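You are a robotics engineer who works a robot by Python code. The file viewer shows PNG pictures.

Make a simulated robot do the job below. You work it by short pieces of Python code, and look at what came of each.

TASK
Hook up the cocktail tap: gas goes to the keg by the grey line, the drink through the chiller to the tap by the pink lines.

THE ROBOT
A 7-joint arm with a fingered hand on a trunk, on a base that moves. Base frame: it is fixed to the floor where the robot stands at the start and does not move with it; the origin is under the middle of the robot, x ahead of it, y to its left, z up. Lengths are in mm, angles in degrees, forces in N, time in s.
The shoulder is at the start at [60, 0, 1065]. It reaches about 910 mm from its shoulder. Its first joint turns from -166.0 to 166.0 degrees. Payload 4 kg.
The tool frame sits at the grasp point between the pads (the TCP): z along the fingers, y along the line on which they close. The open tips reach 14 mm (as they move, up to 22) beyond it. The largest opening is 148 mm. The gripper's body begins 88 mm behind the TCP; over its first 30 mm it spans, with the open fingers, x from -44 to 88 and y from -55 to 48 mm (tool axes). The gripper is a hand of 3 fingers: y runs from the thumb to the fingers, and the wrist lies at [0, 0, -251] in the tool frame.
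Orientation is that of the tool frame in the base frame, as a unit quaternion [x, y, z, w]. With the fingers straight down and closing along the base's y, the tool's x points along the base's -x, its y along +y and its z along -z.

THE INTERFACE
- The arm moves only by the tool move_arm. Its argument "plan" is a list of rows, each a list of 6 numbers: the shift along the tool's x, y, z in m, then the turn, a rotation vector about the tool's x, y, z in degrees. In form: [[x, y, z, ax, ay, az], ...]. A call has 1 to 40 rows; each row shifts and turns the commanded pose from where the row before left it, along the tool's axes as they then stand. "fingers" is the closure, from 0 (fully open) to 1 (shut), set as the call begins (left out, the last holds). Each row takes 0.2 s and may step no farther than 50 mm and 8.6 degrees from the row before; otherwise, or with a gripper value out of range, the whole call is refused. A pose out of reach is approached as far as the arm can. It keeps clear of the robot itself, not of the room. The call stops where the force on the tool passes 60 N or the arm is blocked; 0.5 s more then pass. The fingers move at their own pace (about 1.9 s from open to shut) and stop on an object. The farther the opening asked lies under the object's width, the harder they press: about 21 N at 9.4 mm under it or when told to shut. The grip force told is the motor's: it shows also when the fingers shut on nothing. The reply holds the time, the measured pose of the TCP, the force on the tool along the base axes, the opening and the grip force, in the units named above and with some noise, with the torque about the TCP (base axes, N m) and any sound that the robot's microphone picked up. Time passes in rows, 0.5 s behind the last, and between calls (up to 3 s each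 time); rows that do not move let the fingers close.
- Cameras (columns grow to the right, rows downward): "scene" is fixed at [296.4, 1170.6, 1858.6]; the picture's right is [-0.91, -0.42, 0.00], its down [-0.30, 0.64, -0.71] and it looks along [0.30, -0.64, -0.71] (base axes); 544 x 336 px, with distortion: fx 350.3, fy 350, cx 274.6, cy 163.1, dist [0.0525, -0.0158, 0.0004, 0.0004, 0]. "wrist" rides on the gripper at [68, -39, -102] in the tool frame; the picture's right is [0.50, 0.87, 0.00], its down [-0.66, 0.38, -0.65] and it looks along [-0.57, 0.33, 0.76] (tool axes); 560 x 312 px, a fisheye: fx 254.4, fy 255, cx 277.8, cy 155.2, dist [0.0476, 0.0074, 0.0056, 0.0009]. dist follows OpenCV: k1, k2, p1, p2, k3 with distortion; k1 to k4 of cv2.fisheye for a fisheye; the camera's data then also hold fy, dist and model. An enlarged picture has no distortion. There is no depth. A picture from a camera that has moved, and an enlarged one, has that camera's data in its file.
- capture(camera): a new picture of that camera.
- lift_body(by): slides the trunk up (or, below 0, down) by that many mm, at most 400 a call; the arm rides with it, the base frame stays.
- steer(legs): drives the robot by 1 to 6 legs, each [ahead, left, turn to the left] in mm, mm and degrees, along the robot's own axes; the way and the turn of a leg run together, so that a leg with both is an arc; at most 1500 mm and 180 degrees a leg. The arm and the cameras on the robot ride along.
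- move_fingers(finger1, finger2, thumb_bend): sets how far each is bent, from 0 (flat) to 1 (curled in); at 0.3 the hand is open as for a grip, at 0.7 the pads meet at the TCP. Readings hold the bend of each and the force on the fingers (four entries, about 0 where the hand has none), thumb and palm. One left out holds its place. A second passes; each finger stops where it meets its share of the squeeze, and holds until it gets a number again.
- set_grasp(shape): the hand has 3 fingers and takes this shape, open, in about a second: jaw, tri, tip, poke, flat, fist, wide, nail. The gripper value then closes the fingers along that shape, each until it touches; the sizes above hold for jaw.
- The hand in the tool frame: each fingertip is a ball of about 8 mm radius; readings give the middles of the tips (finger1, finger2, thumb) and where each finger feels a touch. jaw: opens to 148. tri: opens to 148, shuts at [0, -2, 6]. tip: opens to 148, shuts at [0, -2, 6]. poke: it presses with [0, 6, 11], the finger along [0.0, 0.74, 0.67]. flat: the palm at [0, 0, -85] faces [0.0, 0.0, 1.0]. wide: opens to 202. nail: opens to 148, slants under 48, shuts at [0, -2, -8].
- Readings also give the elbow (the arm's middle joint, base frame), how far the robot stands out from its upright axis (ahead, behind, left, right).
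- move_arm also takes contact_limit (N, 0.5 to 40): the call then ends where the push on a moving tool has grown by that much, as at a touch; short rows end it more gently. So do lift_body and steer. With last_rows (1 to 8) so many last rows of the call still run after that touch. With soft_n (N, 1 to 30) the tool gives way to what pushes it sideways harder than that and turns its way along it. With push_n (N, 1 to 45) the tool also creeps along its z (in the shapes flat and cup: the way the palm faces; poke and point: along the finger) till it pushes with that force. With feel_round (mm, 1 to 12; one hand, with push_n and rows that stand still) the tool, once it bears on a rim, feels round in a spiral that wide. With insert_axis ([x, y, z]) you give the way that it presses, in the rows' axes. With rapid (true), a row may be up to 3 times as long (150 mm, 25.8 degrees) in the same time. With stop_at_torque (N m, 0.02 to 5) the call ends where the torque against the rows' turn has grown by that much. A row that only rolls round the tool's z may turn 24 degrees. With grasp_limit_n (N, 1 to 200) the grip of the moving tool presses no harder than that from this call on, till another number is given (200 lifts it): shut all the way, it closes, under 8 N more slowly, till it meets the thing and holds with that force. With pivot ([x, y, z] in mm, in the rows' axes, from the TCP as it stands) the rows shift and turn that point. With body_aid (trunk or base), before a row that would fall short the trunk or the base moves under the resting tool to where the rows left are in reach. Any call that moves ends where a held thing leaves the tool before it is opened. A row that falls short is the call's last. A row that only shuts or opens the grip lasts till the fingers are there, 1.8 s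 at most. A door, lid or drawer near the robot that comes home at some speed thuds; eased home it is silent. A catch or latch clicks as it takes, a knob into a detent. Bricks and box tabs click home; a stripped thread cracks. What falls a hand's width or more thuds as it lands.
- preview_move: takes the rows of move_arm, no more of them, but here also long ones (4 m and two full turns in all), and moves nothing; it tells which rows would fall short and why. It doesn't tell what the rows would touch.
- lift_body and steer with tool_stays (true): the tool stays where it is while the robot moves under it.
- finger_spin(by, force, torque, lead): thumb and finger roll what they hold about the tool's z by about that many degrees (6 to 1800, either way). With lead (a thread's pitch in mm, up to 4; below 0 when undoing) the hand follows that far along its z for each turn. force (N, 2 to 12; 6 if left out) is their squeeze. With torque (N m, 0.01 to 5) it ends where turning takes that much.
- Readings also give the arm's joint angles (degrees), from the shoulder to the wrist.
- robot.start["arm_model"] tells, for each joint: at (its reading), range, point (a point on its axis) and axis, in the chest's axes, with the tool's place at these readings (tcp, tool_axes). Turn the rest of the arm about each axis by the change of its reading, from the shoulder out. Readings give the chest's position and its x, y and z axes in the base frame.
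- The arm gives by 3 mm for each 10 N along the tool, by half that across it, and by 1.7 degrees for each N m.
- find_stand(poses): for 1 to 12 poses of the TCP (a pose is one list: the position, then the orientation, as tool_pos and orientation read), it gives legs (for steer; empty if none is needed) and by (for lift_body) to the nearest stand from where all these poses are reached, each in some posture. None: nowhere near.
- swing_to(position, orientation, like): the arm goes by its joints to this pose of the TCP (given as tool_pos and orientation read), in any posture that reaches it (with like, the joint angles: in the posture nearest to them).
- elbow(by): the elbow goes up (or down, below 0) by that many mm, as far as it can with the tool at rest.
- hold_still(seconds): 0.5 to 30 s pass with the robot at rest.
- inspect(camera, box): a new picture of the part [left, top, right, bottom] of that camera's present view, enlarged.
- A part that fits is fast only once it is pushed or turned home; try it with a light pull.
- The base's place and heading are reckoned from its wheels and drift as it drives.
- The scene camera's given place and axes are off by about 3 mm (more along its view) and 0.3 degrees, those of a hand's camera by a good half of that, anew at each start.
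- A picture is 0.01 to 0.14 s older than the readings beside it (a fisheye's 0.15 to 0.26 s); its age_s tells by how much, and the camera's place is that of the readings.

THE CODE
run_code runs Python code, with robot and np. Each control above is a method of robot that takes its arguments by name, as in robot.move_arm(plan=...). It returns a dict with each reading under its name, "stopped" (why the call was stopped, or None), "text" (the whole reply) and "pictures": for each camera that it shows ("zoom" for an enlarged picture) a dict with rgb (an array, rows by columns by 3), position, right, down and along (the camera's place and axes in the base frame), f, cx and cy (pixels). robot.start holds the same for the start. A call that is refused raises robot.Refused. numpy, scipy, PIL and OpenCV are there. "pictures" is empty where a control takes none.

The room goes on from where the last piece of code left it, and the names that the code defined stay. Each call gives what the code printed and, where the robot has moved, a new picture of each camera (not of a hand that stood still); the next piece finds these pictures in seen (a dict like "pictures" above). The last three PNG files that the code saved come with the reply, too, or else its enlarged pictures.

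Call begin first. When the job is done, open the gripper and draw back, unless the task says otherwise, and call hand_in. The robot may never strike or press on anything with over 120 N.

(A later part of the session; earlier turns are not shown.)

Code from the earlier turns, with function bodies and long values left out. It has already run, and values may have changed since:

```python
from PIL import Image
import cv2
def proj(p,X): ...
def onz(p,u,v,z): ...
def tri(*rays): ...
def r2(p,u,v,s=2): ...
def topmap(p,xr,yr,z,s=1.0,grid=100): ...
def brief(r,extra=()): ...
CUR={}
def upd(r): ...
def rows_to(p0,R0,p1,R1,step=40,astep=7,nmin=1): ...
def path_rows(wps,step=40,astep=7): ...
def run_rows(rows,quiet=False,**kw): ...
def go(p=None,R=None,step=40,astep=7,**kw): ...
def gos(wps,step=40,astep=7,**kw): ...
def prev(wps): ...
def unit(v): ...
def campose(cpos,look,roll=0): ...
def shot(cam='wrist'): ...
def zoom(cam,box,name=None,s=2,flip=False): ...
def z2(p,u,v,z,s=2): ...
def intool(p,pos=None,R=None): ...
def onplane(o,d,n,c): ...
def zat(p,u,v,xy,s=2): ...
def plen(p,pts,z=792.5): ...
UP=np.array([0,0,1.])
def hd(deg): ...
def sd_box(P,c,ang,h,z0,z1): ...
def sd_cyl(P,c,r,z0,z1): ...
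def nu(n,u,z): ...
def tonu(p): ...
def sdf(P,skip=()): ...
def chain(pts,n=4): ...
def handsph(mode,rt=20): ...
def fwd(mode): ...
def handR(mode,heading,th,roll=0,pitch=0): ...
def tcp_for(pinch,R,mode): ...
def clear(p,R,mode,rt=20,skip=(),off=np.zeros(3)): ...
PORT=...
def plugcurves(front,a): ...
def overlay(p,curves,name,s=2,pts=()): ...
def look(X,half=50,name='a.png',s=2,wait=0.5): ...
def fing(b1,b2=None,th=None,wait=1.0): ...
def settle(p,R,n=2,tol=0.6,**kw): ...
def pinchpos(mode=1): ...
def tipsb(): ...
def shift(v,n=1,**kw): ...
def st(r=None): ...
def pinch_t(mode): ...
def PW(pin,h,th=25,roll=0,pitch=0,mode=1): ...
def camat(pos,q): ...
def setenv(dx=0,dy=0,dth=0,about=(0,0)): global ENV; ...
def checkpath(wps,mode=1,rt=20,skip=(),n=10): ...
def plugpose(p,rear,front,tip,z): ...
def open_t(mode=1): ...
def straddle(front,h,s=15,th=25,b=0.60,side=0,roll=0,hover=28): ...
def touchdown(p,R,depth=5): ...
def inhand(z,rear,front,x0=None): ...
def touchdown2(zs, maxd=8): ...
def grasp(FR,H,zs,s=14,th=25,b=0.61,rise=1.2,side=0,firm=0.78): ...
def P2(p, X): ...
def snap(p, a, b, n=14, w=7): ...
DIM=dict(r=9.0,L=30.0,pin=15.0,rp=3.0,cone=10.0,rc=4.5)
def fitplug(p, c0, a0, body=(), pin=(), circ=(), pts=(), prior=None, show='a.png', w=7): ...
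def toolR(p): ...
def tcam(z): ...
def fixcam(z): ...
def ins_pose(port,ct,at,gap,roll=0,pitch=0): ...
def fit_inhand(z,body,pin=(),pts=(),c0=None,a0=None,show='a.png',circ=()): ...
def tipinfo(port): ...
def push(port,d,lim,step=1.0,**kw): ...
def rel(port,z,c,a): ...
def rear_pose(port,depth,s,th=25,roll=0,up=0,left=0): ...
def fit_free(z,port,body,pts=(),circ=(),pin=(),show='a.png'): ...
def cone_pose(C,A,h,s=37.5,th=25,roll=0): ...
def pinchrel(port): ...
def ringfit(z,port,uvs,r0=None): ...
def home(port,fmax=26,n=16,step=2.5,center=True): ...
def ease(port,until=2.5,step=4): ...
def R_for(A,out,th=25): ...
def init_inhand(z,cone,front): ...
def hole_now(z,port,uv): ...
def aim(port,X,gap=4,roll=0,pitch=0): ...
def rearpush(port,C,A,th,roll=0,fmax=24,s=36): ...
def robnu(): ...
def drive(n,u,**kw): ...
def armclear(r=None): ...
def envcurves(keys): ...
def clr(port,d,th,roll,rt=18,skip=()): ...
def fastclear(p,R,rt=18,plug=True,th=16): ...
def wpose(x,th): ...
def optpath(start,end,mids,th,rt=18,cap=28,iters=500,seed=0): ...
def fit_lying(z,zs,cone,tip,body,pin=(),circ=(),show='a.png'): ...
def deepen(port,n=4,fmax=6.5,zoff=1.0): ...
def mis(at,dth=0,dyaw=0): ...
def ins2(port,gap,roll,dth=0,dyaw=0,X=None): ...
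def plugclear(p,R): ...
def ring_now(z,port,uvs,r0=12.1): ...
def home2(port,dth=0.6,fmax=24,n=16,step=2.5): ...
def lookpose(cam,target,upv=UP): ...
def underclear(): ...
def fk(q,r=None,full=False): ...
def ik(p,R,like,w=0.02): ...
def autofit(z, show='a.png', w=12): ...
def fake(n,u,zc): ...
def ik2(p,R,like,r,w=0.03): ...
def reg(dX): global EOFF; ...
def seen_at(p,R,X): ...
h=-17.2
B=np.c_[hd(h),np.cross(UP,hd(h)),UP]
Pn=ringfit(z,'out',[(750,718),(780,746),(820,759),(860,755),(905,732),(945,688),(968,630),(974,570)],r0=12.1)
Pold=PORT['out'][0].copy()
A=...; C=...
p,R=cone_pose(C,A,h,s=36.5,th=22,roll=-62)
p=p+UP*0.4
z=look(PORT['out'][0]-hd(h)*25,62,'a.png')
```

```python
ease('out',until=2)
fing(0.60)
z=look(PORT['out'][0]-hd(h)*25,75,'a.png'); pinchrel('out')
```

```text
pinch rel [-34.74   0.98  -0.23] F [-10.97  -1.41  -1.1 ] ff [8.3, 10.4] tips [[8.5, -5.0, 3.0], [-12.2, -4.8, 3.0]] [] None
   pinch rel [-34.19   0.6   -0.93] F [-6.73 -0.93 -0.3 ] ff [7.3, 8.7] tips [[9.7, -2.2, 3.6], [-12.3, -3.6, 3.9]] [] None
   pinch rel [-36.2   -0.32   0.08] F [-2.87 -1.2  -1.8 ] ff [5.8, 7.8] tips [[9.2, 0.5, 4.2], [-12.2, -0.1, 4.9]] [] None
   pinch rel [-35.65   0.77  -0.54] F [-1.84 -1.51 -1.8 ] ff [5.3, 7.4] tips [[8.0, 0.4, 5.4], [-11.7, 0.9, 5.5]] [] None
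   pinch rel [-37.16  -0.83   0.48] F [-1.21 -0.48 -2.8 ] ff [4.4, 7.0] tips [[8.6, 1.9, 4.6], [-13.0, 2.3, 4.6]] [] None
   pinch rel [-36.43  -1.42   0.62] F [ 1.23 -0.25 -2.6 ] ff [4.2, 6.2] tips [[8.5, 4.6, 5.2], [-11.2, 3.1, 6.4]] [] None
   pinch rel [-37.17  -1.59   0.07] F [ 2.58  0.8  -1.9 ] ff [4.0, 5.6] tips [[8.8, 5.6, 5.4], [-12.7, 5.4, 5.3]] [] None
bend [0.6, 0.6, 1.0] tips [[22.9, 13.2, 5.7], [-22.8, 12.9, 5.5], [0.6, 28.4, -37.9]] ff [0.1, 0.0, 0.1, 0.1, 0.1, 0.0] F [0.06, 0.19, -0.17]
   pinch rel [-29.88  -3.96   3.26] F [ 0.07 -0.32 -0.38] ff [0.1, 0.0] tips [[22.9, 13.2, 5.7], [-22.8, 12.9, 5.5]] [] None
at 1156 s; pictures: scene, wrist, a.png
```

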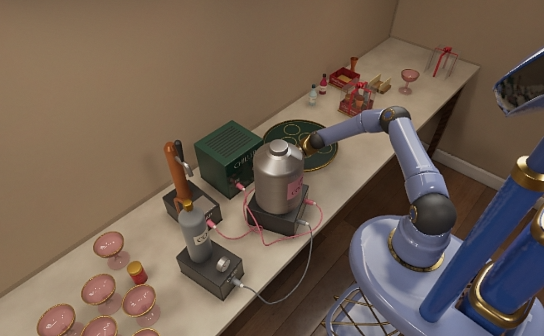

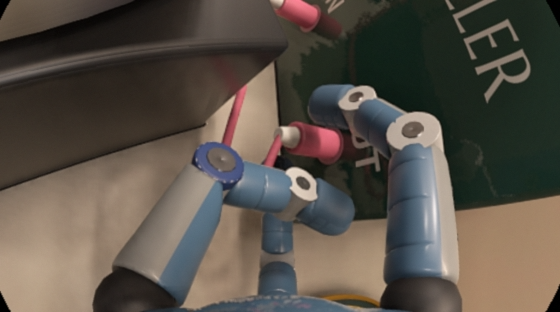

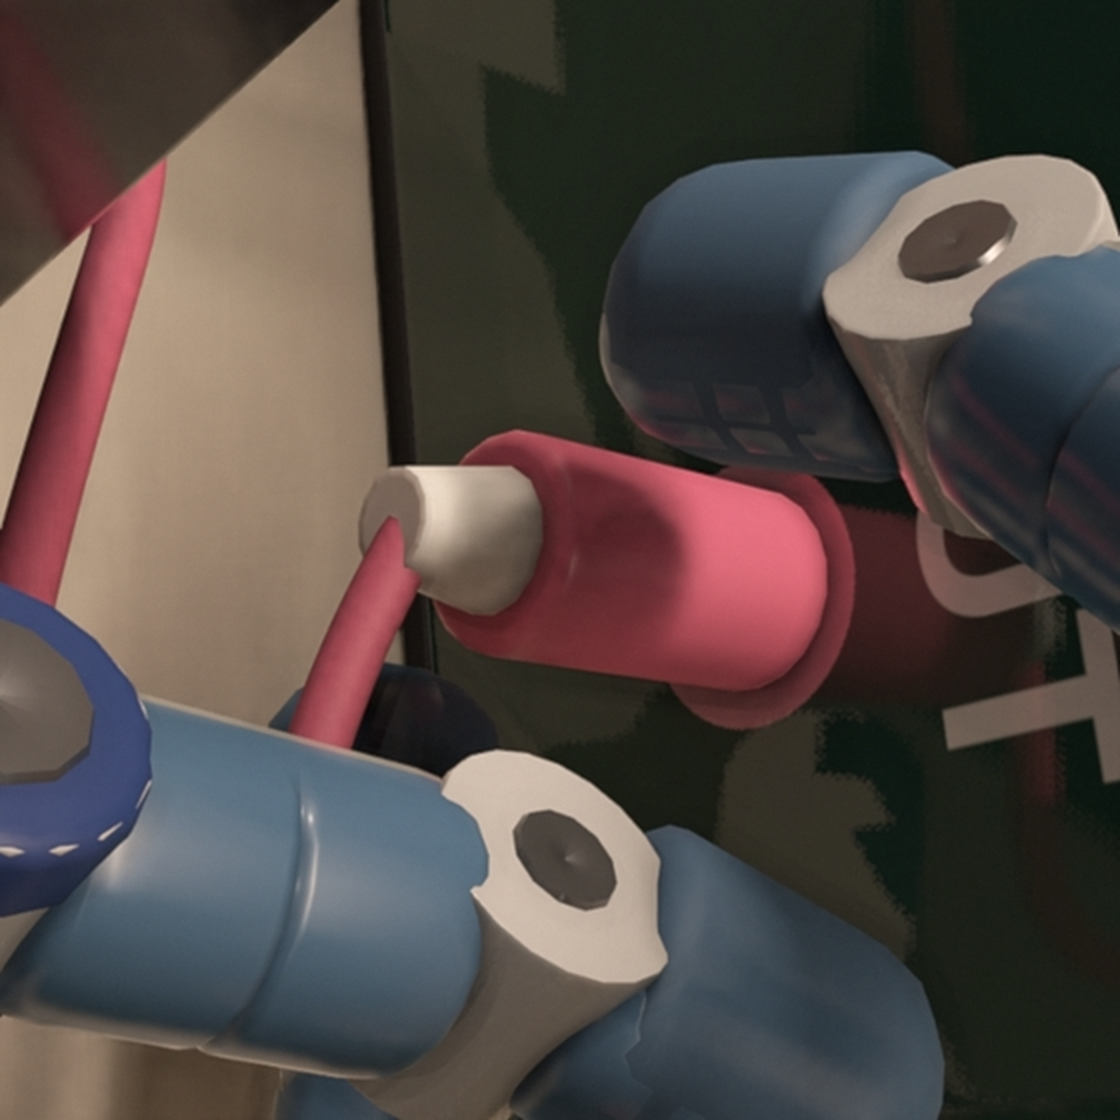

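```python
print(tonu(CUR['p']), CUR['R'].apply([0,0,-1])@B, [tonu(t) for t in tipsb()])
p1=CUR['p']+CUR['R'].apply([0,0,-35.])
print(clear(p1,CUR['R'],1,22), tonu(p1))
r=go(p1,CUR['R'],step=5,contact_limit=4,quiet=True); print(r['stopped'], r['force'])
z=look(PORT['out'][0]-hd(h)*25,110,'a.png'); pinchrel('out')
```

```text
[590.96 552.92 835.  ] [-0.38 -0.82  0.44] [array([605.28, 564.09, 855.04]), array([605.04, 542.51, 814.75]), array([603.35, 512.89, 857.08])]
(28.9, 'tray', 'f2') [578.03 524.21 850.28]
None [0.6, 0.2, 0.2]
   pinch rel [-43.69 -32.41  19.06] F [-0.2   0.16  0.07] ff [0.0, 0.1] tips [[22.9, 13.2, 5.7], [-22.8, 12.9, 5.5]] [] None
at 1158 s; pictures: scene, wrist, a.png
```

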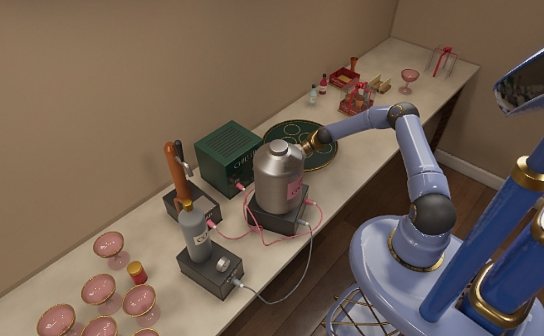

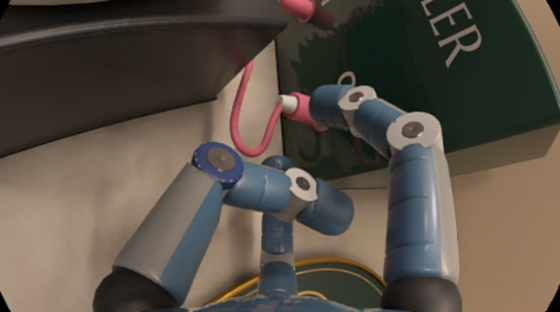

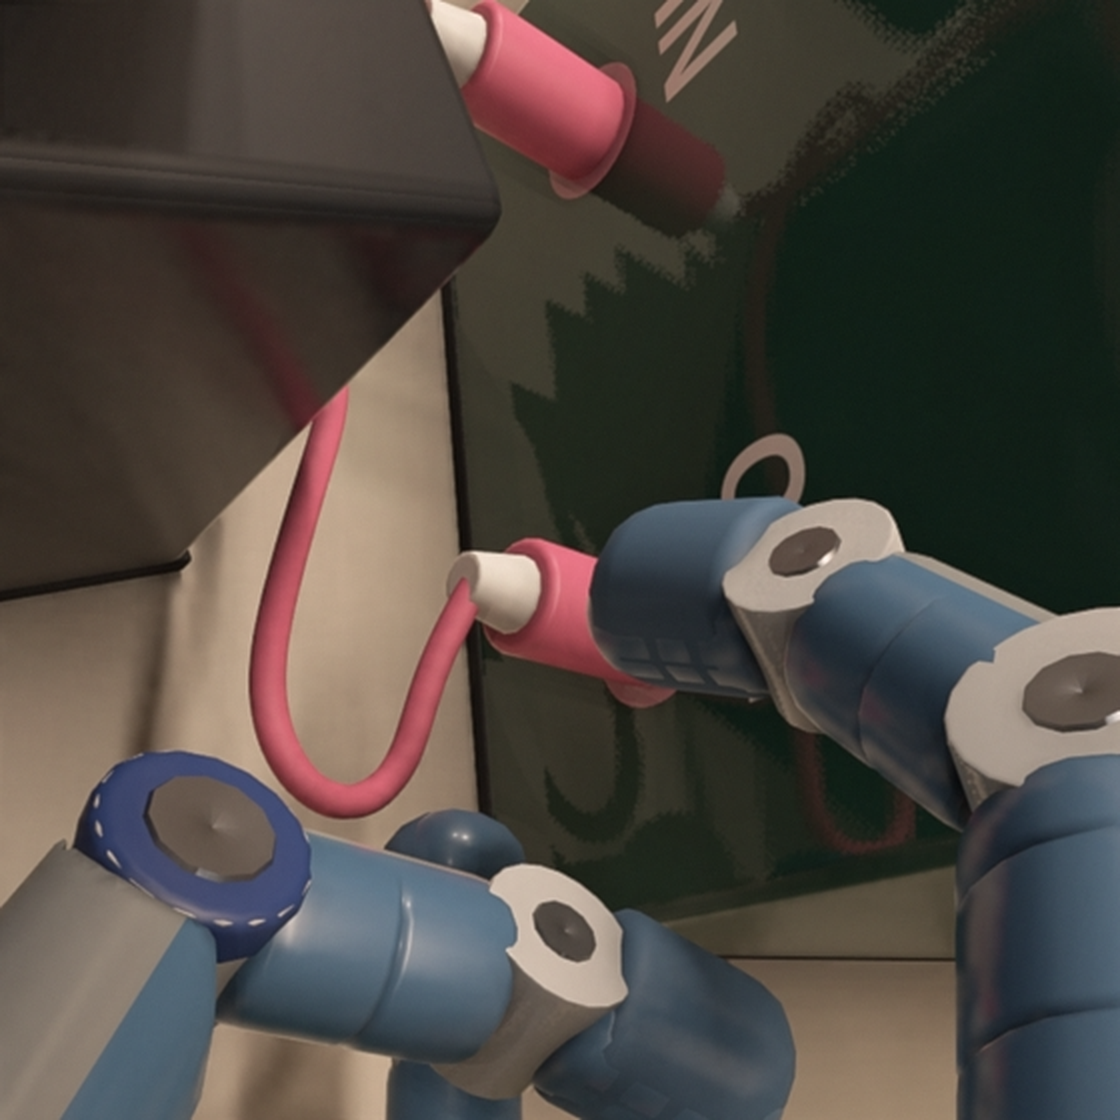

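```python
wps=[wpose([580,490,875,-13,-62,0],23), wpose([585,485,990,-13,-48,0],23), wpose([540,470,1100,-10,-40,0],20)]
cs=checkpath(wps,1,22)
print(prev(wps) if True else None)
```

```text
clearance [(31.3, 'tray', 'f2'), (42.4, 'chiller', 'f1'), (59.2, 'chiller', 'f2')]
every row is in reach
fingertips at the last pose, as now bent (base frame): [[667.0, 296.0, 1119.0], [661.0, 261.0, 1089.0], [658.0, 249.0, 1140.0]]
{'stopped': None, 'text': 'every row is in reach\nfingertips at the last pose, as now bent (base frame): [[667.0, 296.0, 1119.0], [661.0, 261.0, 1089.0], [658.0, 249.0, 1140.0]]', 'every row is in reach': '', 'fingertips at the last pose, as now bent (base frame)': [[667.0, 296.0, 1119.0], [661.0, 261.0, 1089.0], [658.0, 249.0, 1140.0]], 'pictures': {}}
at 1158 s; pictures: scene, wrist
```

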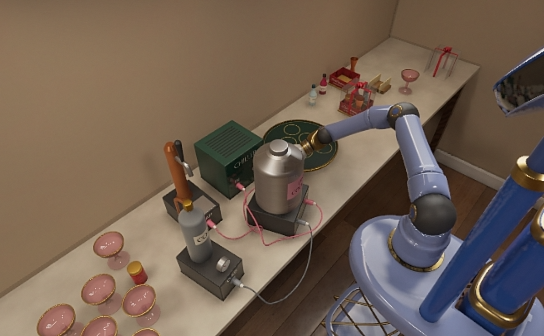

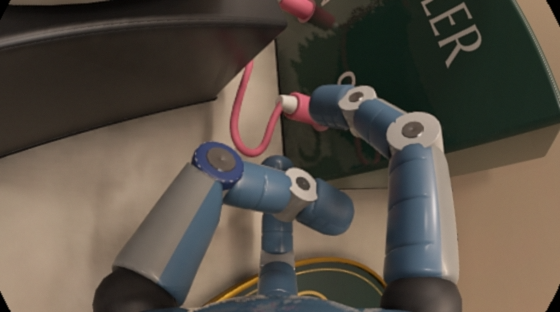

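```python
r=gos(wps[:1],step=8,astep=3,contact_limit=5,quiet=True); print(r['stopped'],r['force'])
if not r['stopped']:
    z=look(PORT['out'][0]-hd(h)*25+np.cross(UP,hd(h))*25,80,'a.png')
    r=gos(wps[1:],step=18,astep=3,quiet=True); print(r['stopped'],r['force'], tonu(CUR['p']))
st()
```

```text
None [0.2, -0.2, -0.2]
None [-0.1, 0.6, -0.8] [ 531.94  463.29 1104.4 ]
pos [648.2, 278.6, 1104.2] bend [0.6, 0.6, 1.0] tips [[22.9, 13.2, 5.7], [-22.8, 12.9, 5.5], [0.6, 28.4, -37.9]] ff [0.0, 0.0, 0.0, 0.1, 0.0, 0.0] touch None F [0.3, -0.06, 0.1] T [-0.01, -0.01, 0.01]
at 1164 s; pictures: scene, wrist, a.png
```

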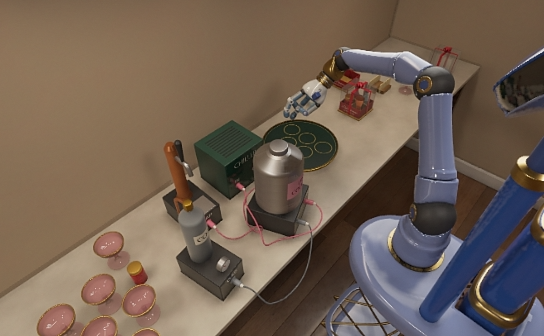

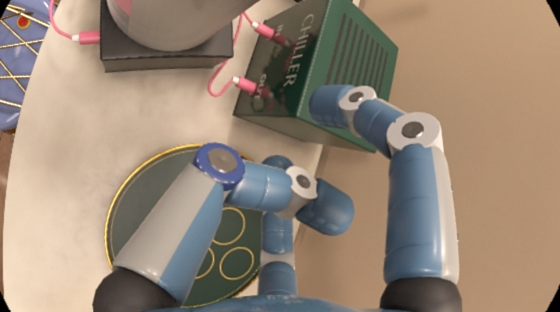

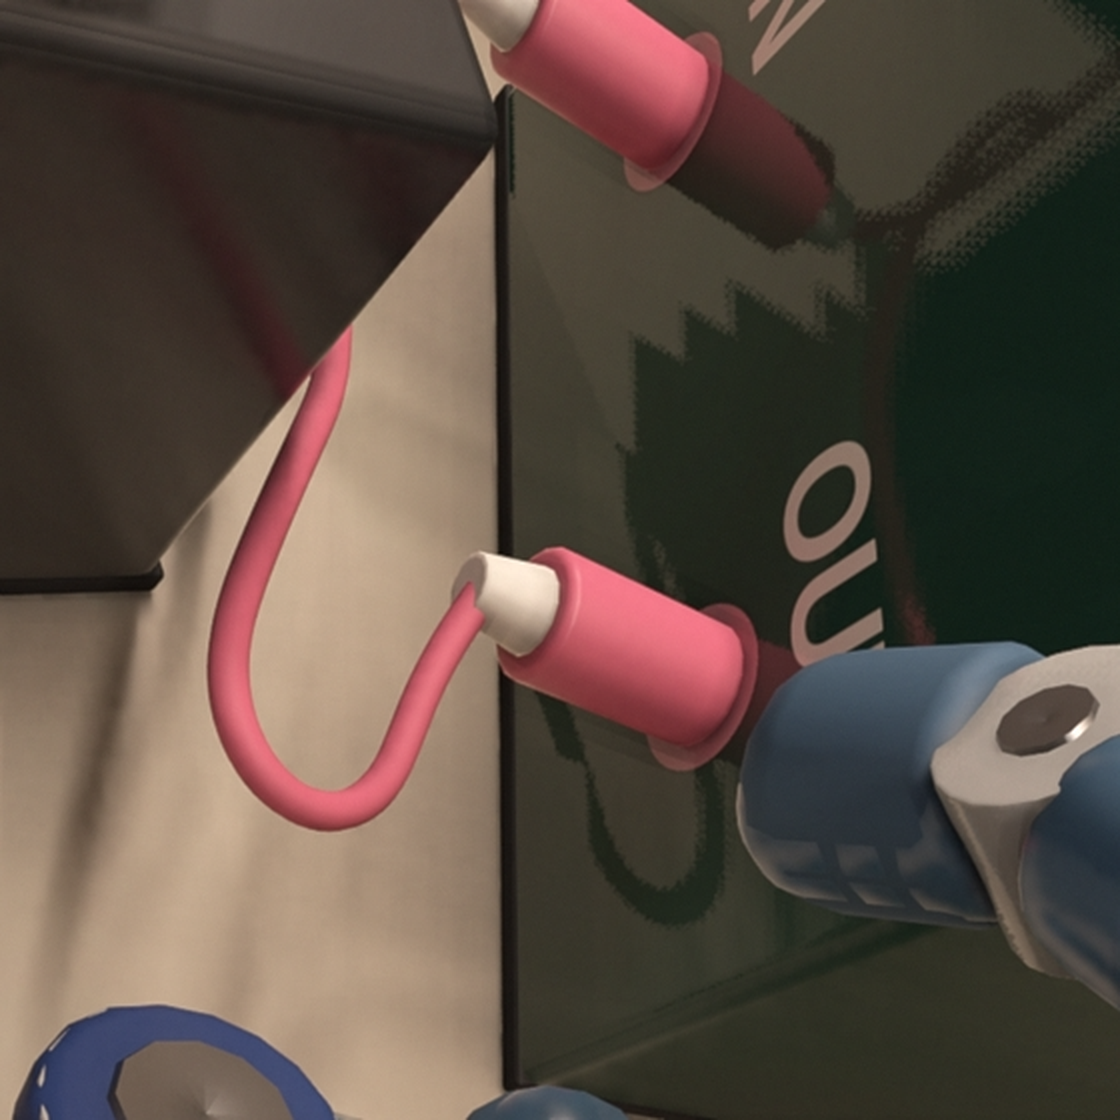

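```python
wps=[wpose([420,470,1150,0,-35,0],15), wpose([300,520,1160,10,-25,0],10)]
cs=checkpath(wps,1,22); rr=prev(wps)
if min(c[0] for c in cs)>40 and 'every row is in reach' in rr['text']:
    r=gos(wps,step=20,astep=3,quiet=True); print(r['stopped'],r['force'], tonu(CUR['p']))
    print(robot.set_grasp(shape='jaw')['text'])
    st()
S=robot.capture(camera='scene')['pictures']['scene']
a=np.asarray(robot.start['pictures']['scene']['rgb']).astype(np.uint8); b=np.asarray(S['rgb']).astype(np.uint8)
Image.fromarray(cv2.resize(np.vstack([a,b]),None,fx=2,fy=2,interpolation=cv2.INTER_CUBIC)).save('b.png')
z=zoom('scene',[165,125,345,310],'a.png',1)
```

```text
clearance [(82.4, 'keg', 'f1'), (104.4, 'keg', 'f1')]
every row is in reach
fingertips at the last pose, as now bent (base frame): [[448.0, 423.0, 1174.0], [455.0, 382.0, 1155.0], [462.0, 385.0, 1206.0]]
None [-0.5, 0.6, 0.6] [ 296.    513.15 1167.7 ]
clock: 1168.6
tool_pos: [438.6, 398.5, 1167.6]
orientation: [0.641, 0.731, 0.205, -0.11]
force: [-0.5, -0.2, -0.4]
ft_torque: [0.02, -0.04, 0.02]
opening: 80.7
gripper_force: 0.1
shape: jaw
bend: [0.48, 0.48, 0.49]
finger forces: [0.2, 0.1, 0.1, 0.0, 0.0, 0.0]
fingertips: [[42.6, 24.6, 6.2], [-43.2, 24.2, 6.4], [-0.5, -47.3, 6.0]]
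joint angles: [64.4, -7.3, 41.5, 108.2, 28.3, 91.0, -51.8]
elbow: [173.9, 501.9, 1428.0]
trunk travel left (down, up): [-524.0, 66.0]
robot x, y, heading: [86.6, 503.4, -17.8]
stands out: [433.0, 328.0, 310.0, 327.0]
chest position: [89.5, 501.0, 1088.9]
chest axes: [[0.9526, -0.3041, 0.0], [0.3041, 0.9526, -0.0001], [0.0, 0.0001, 1.0]]
pos [438.6, 398.5, 1167.6] bend [0.31, 0.32, 0.32] tips [[68.7, 39.5, 5.7], [-68.7, 39.7, 5.3], [-0.1, -81.6, 6.0]] ff [0.0, 0.0, 0.0, 0.0, 0.0, 0.1] touch None F [0.02, -0.13, -0.21] T [0.0, -0.01, 0.0]
at 1169 s; pictures: scene, wrist, b.png, a.png
```

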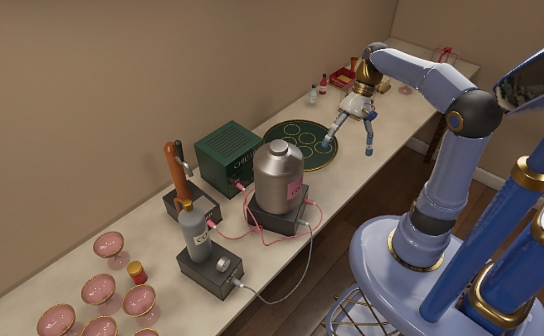

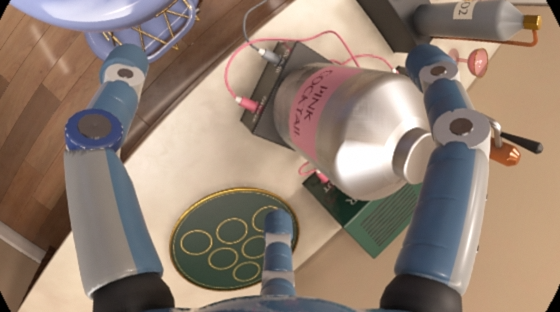

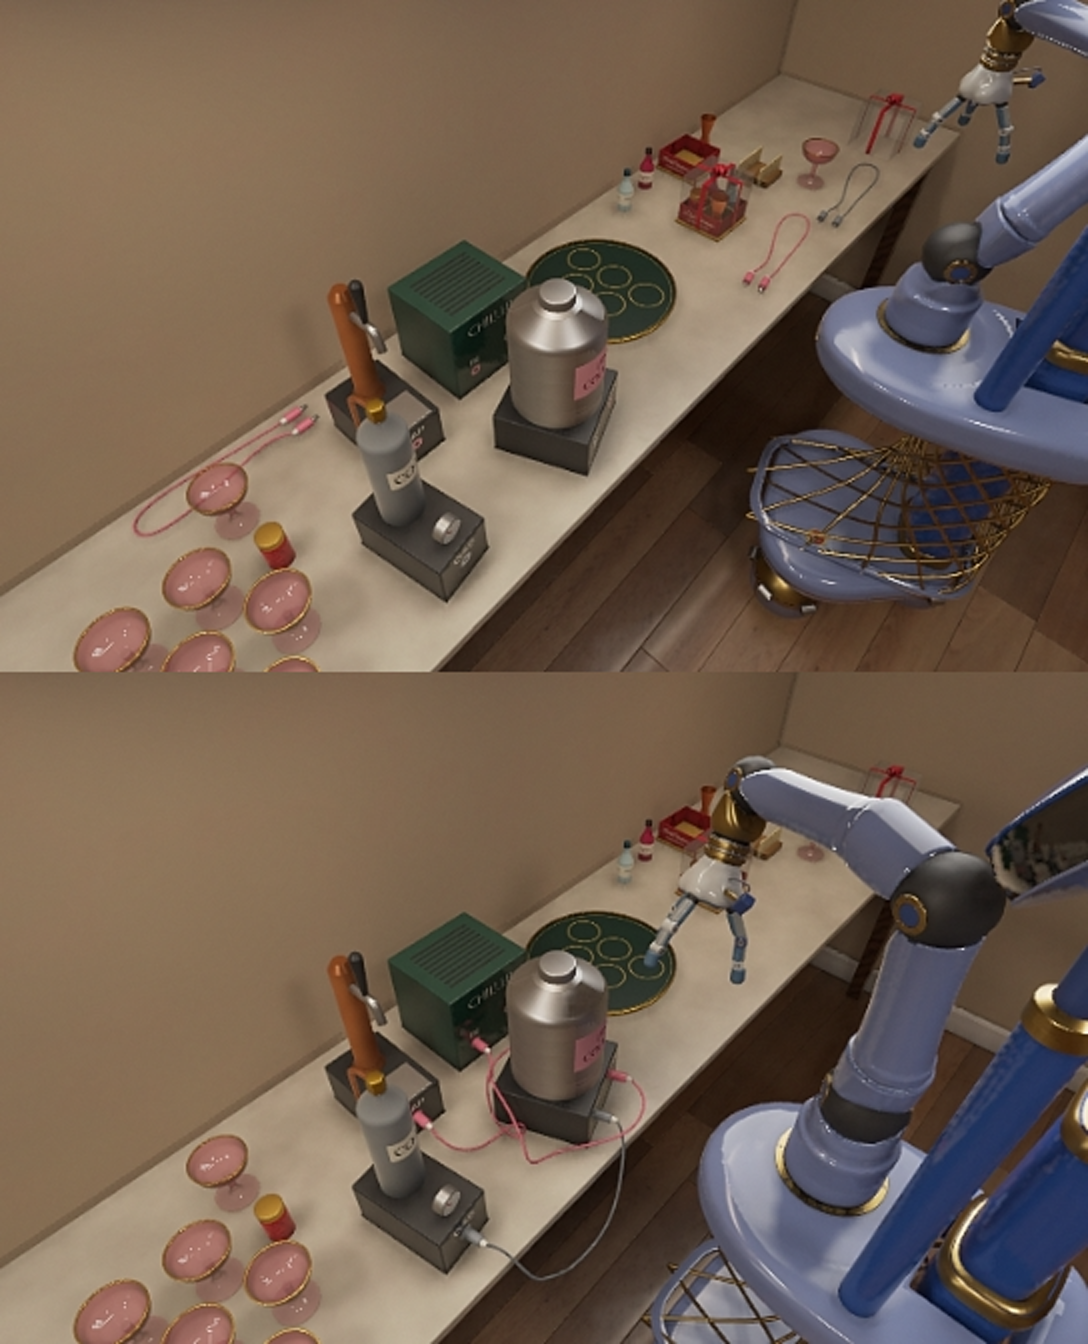

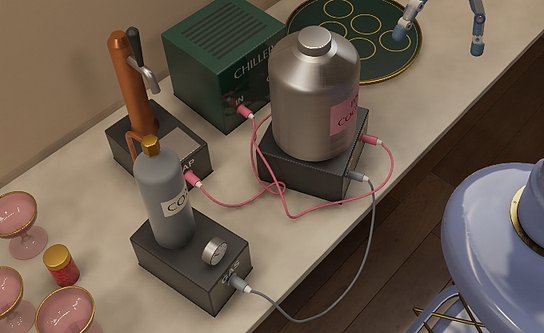

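```python
print({k:(np.round(v[0]),v[1]) for k,v in PORT.items()})
S=robot.capture(camera='scene')['pictures']['scene']; W=robot.capture(camera='wrist')['pictures']['wrist']
def crop(cam,c,hw):
    zz=robot.inspect(camera=cam,box=[int(c[0]-hw),int(c[1]-hw),int(c[0]+hw),int(c[1]+hw)])['pictures']['zoom']
    return cv2.resize(np.asarray(zz['rgb']).astype(np.uint8),(520,520),interpolation=cv2.INTER_AREA)
ims=[crop('scene',(234,281),18),crop('scene',(209,223),18),crop('scene',(239,185),18),crop('scene',(304,213),22),crop('wrist',(258,78),42),crop('wrist',(320,178),25)]
Image.fromarray(np.vstack([np.hstack(ims[:3]),np.hstack(ims[3:])])).save('a.png')
```

```text
{'drink': (array([539., 381., 832.]), 5.3), 'kgas': (array([538., 470., 831.]), 5.5), 'gas': (array([635., 759., 831.]), -8.0), 'in': (array([806., 435., 831.]), -17.3), 'out': (array([775., 337., 832.]), -17.2), 'tap': (array([813., 631., 830.]), -16.9)}
at 1169 s; pictures: a.png
```

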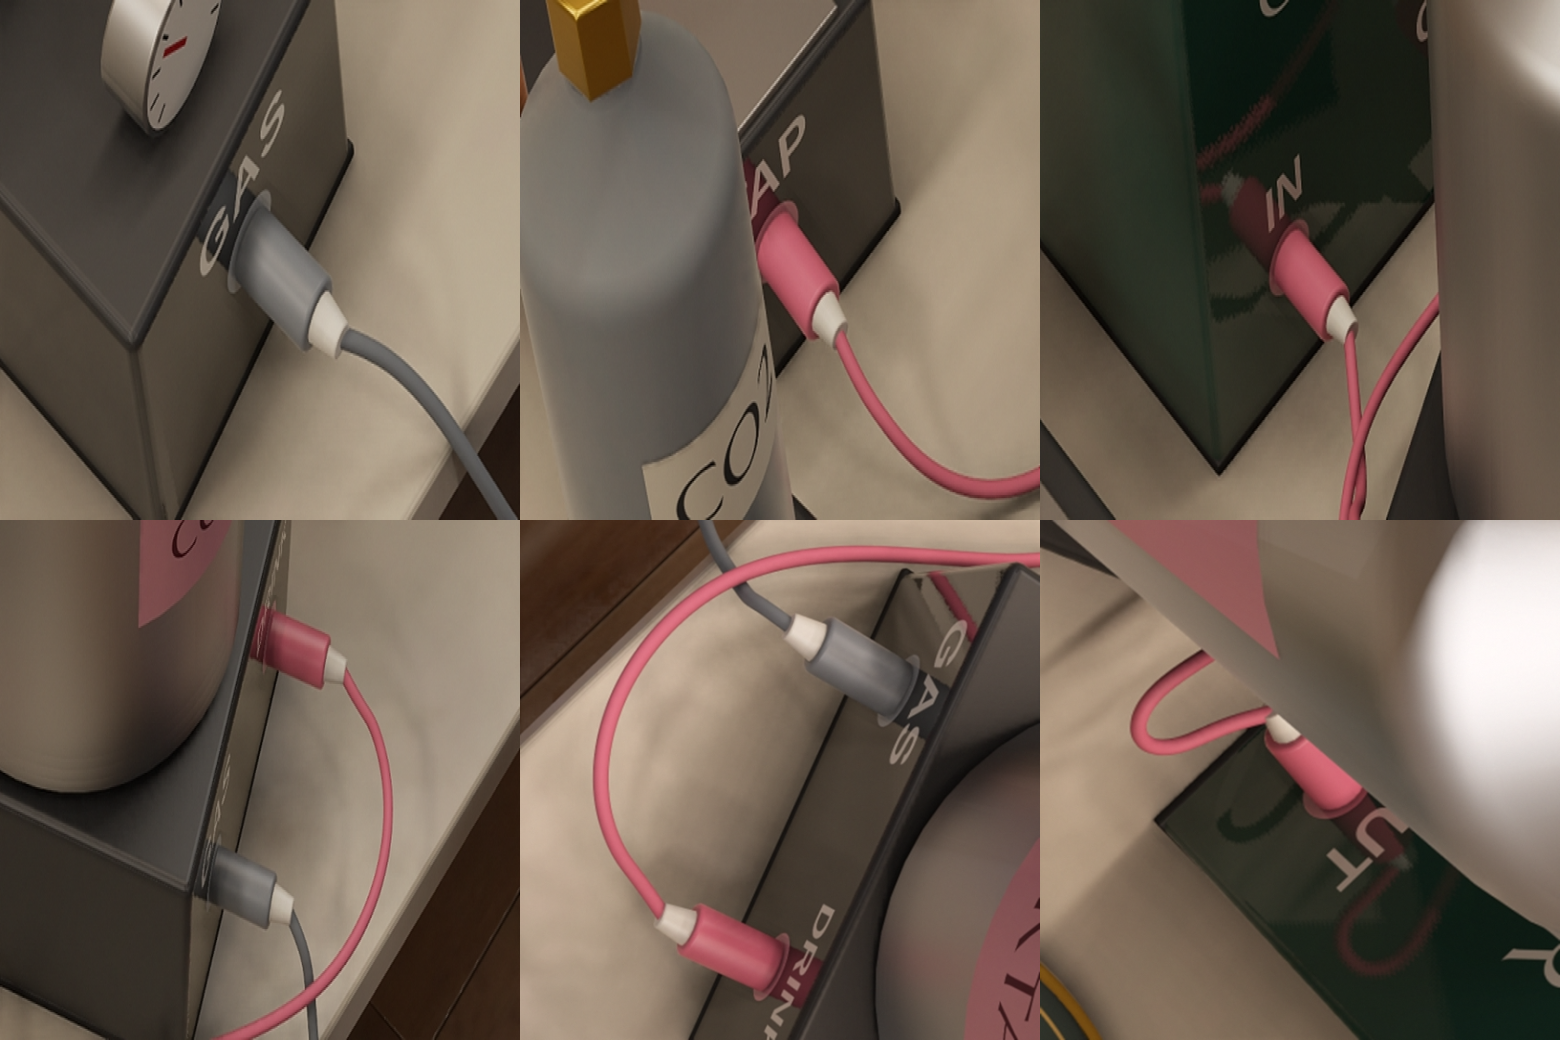

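```python
print(robnu(), tonu(np.array([0,0,0.])))
r=upd(robot.steer(legs=[[-150,0,0]])); print(r['stopped'], r['force'], [l for l in r['text'].split('\n') if 'heard' in l], robnu(), tonu(CUR['p']))
st(robot.hold_still(seconds=3))
S=robot.capture(camera='scene')['pictures']['scene']
a=np.asarray(robot.start['pictures']['scene']['rgb']).astype(np.uint8); b=np.asarray(S['rgb']).astype(np.uint8)
Image.fromarray(cv2.resize(np.vstack([a[20:180,250:490],b[20:180,250:490]]),None,fx=4,fy=4,interpolation=cv2.INTER_CUBIC)).save('b.png')
```

```text
(array([-71.43, 505.78]), -17.8) [0. 0. 0.]
None [-0.6, 0.5, 0.7] [] (array([-213.65,  506.12]), -17.5) [ 147.25  514.55 1167.4 ]
pos [298.1, 444.6, 1168.7] bend [0.3, 0.3, 0.3] tips [[70.4, 41.2, 5.3], [-71.5, 41.1, 6.6], [-0.1, -81.5, 6.2]] ff [0.0, 0.0, 0.0, 0.0, 0.0, 0.0] touch None F [0.01, 0.07, -0.02] T [0.0, -0.03, 0.0]
at 1174 s; pictures: scene, wrist, b.png
```

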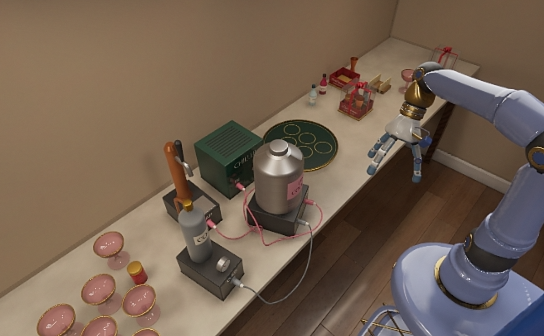

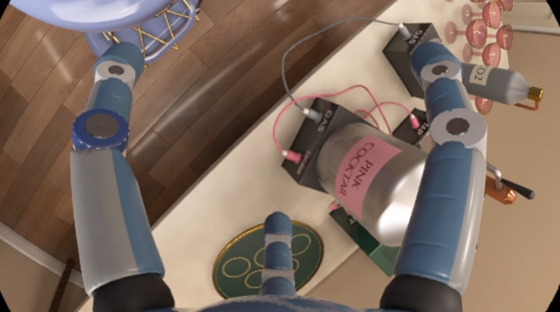

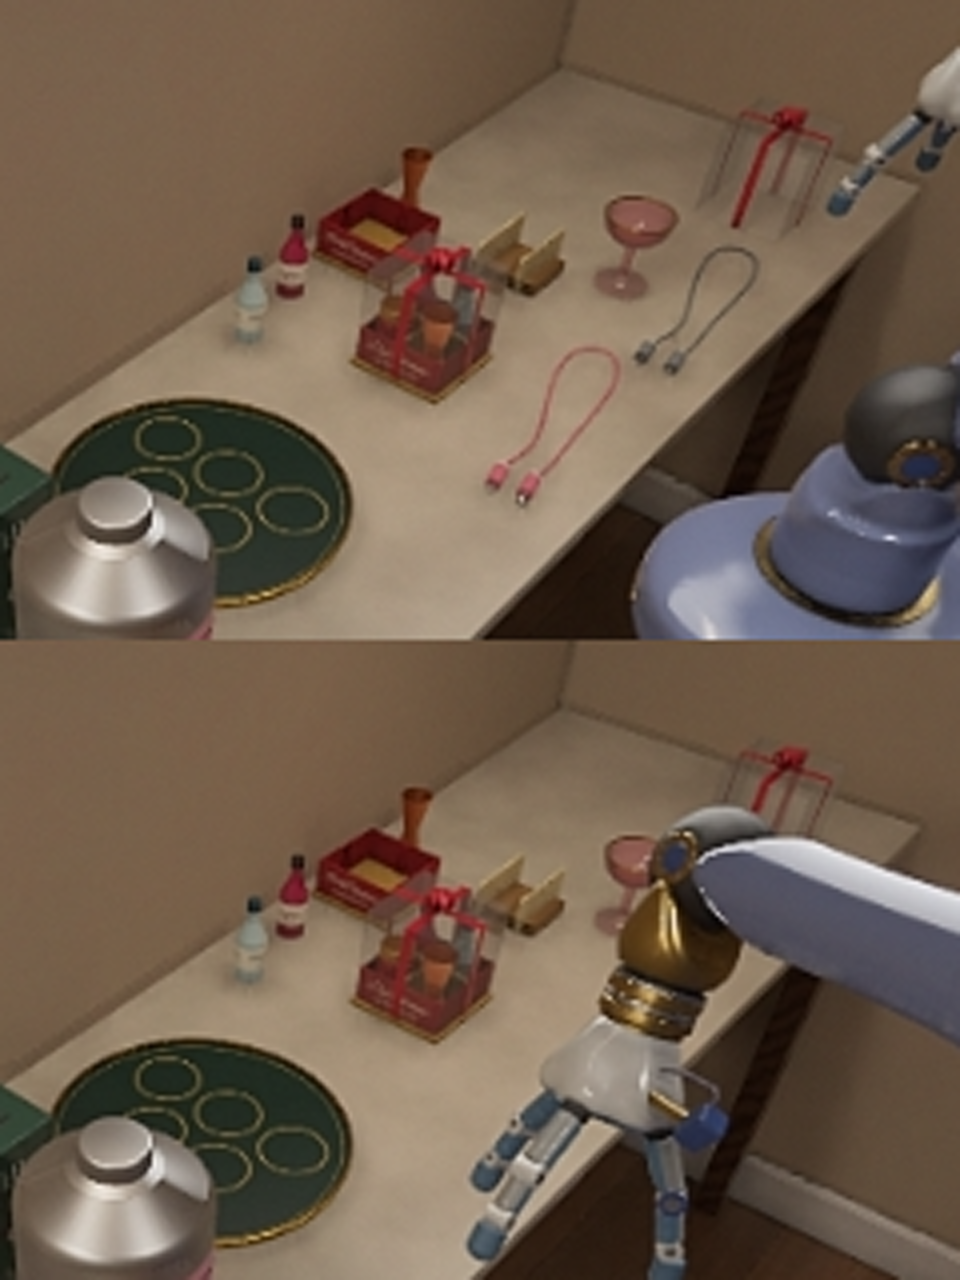

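Request:
hand_in()

```text
Handed in.
```

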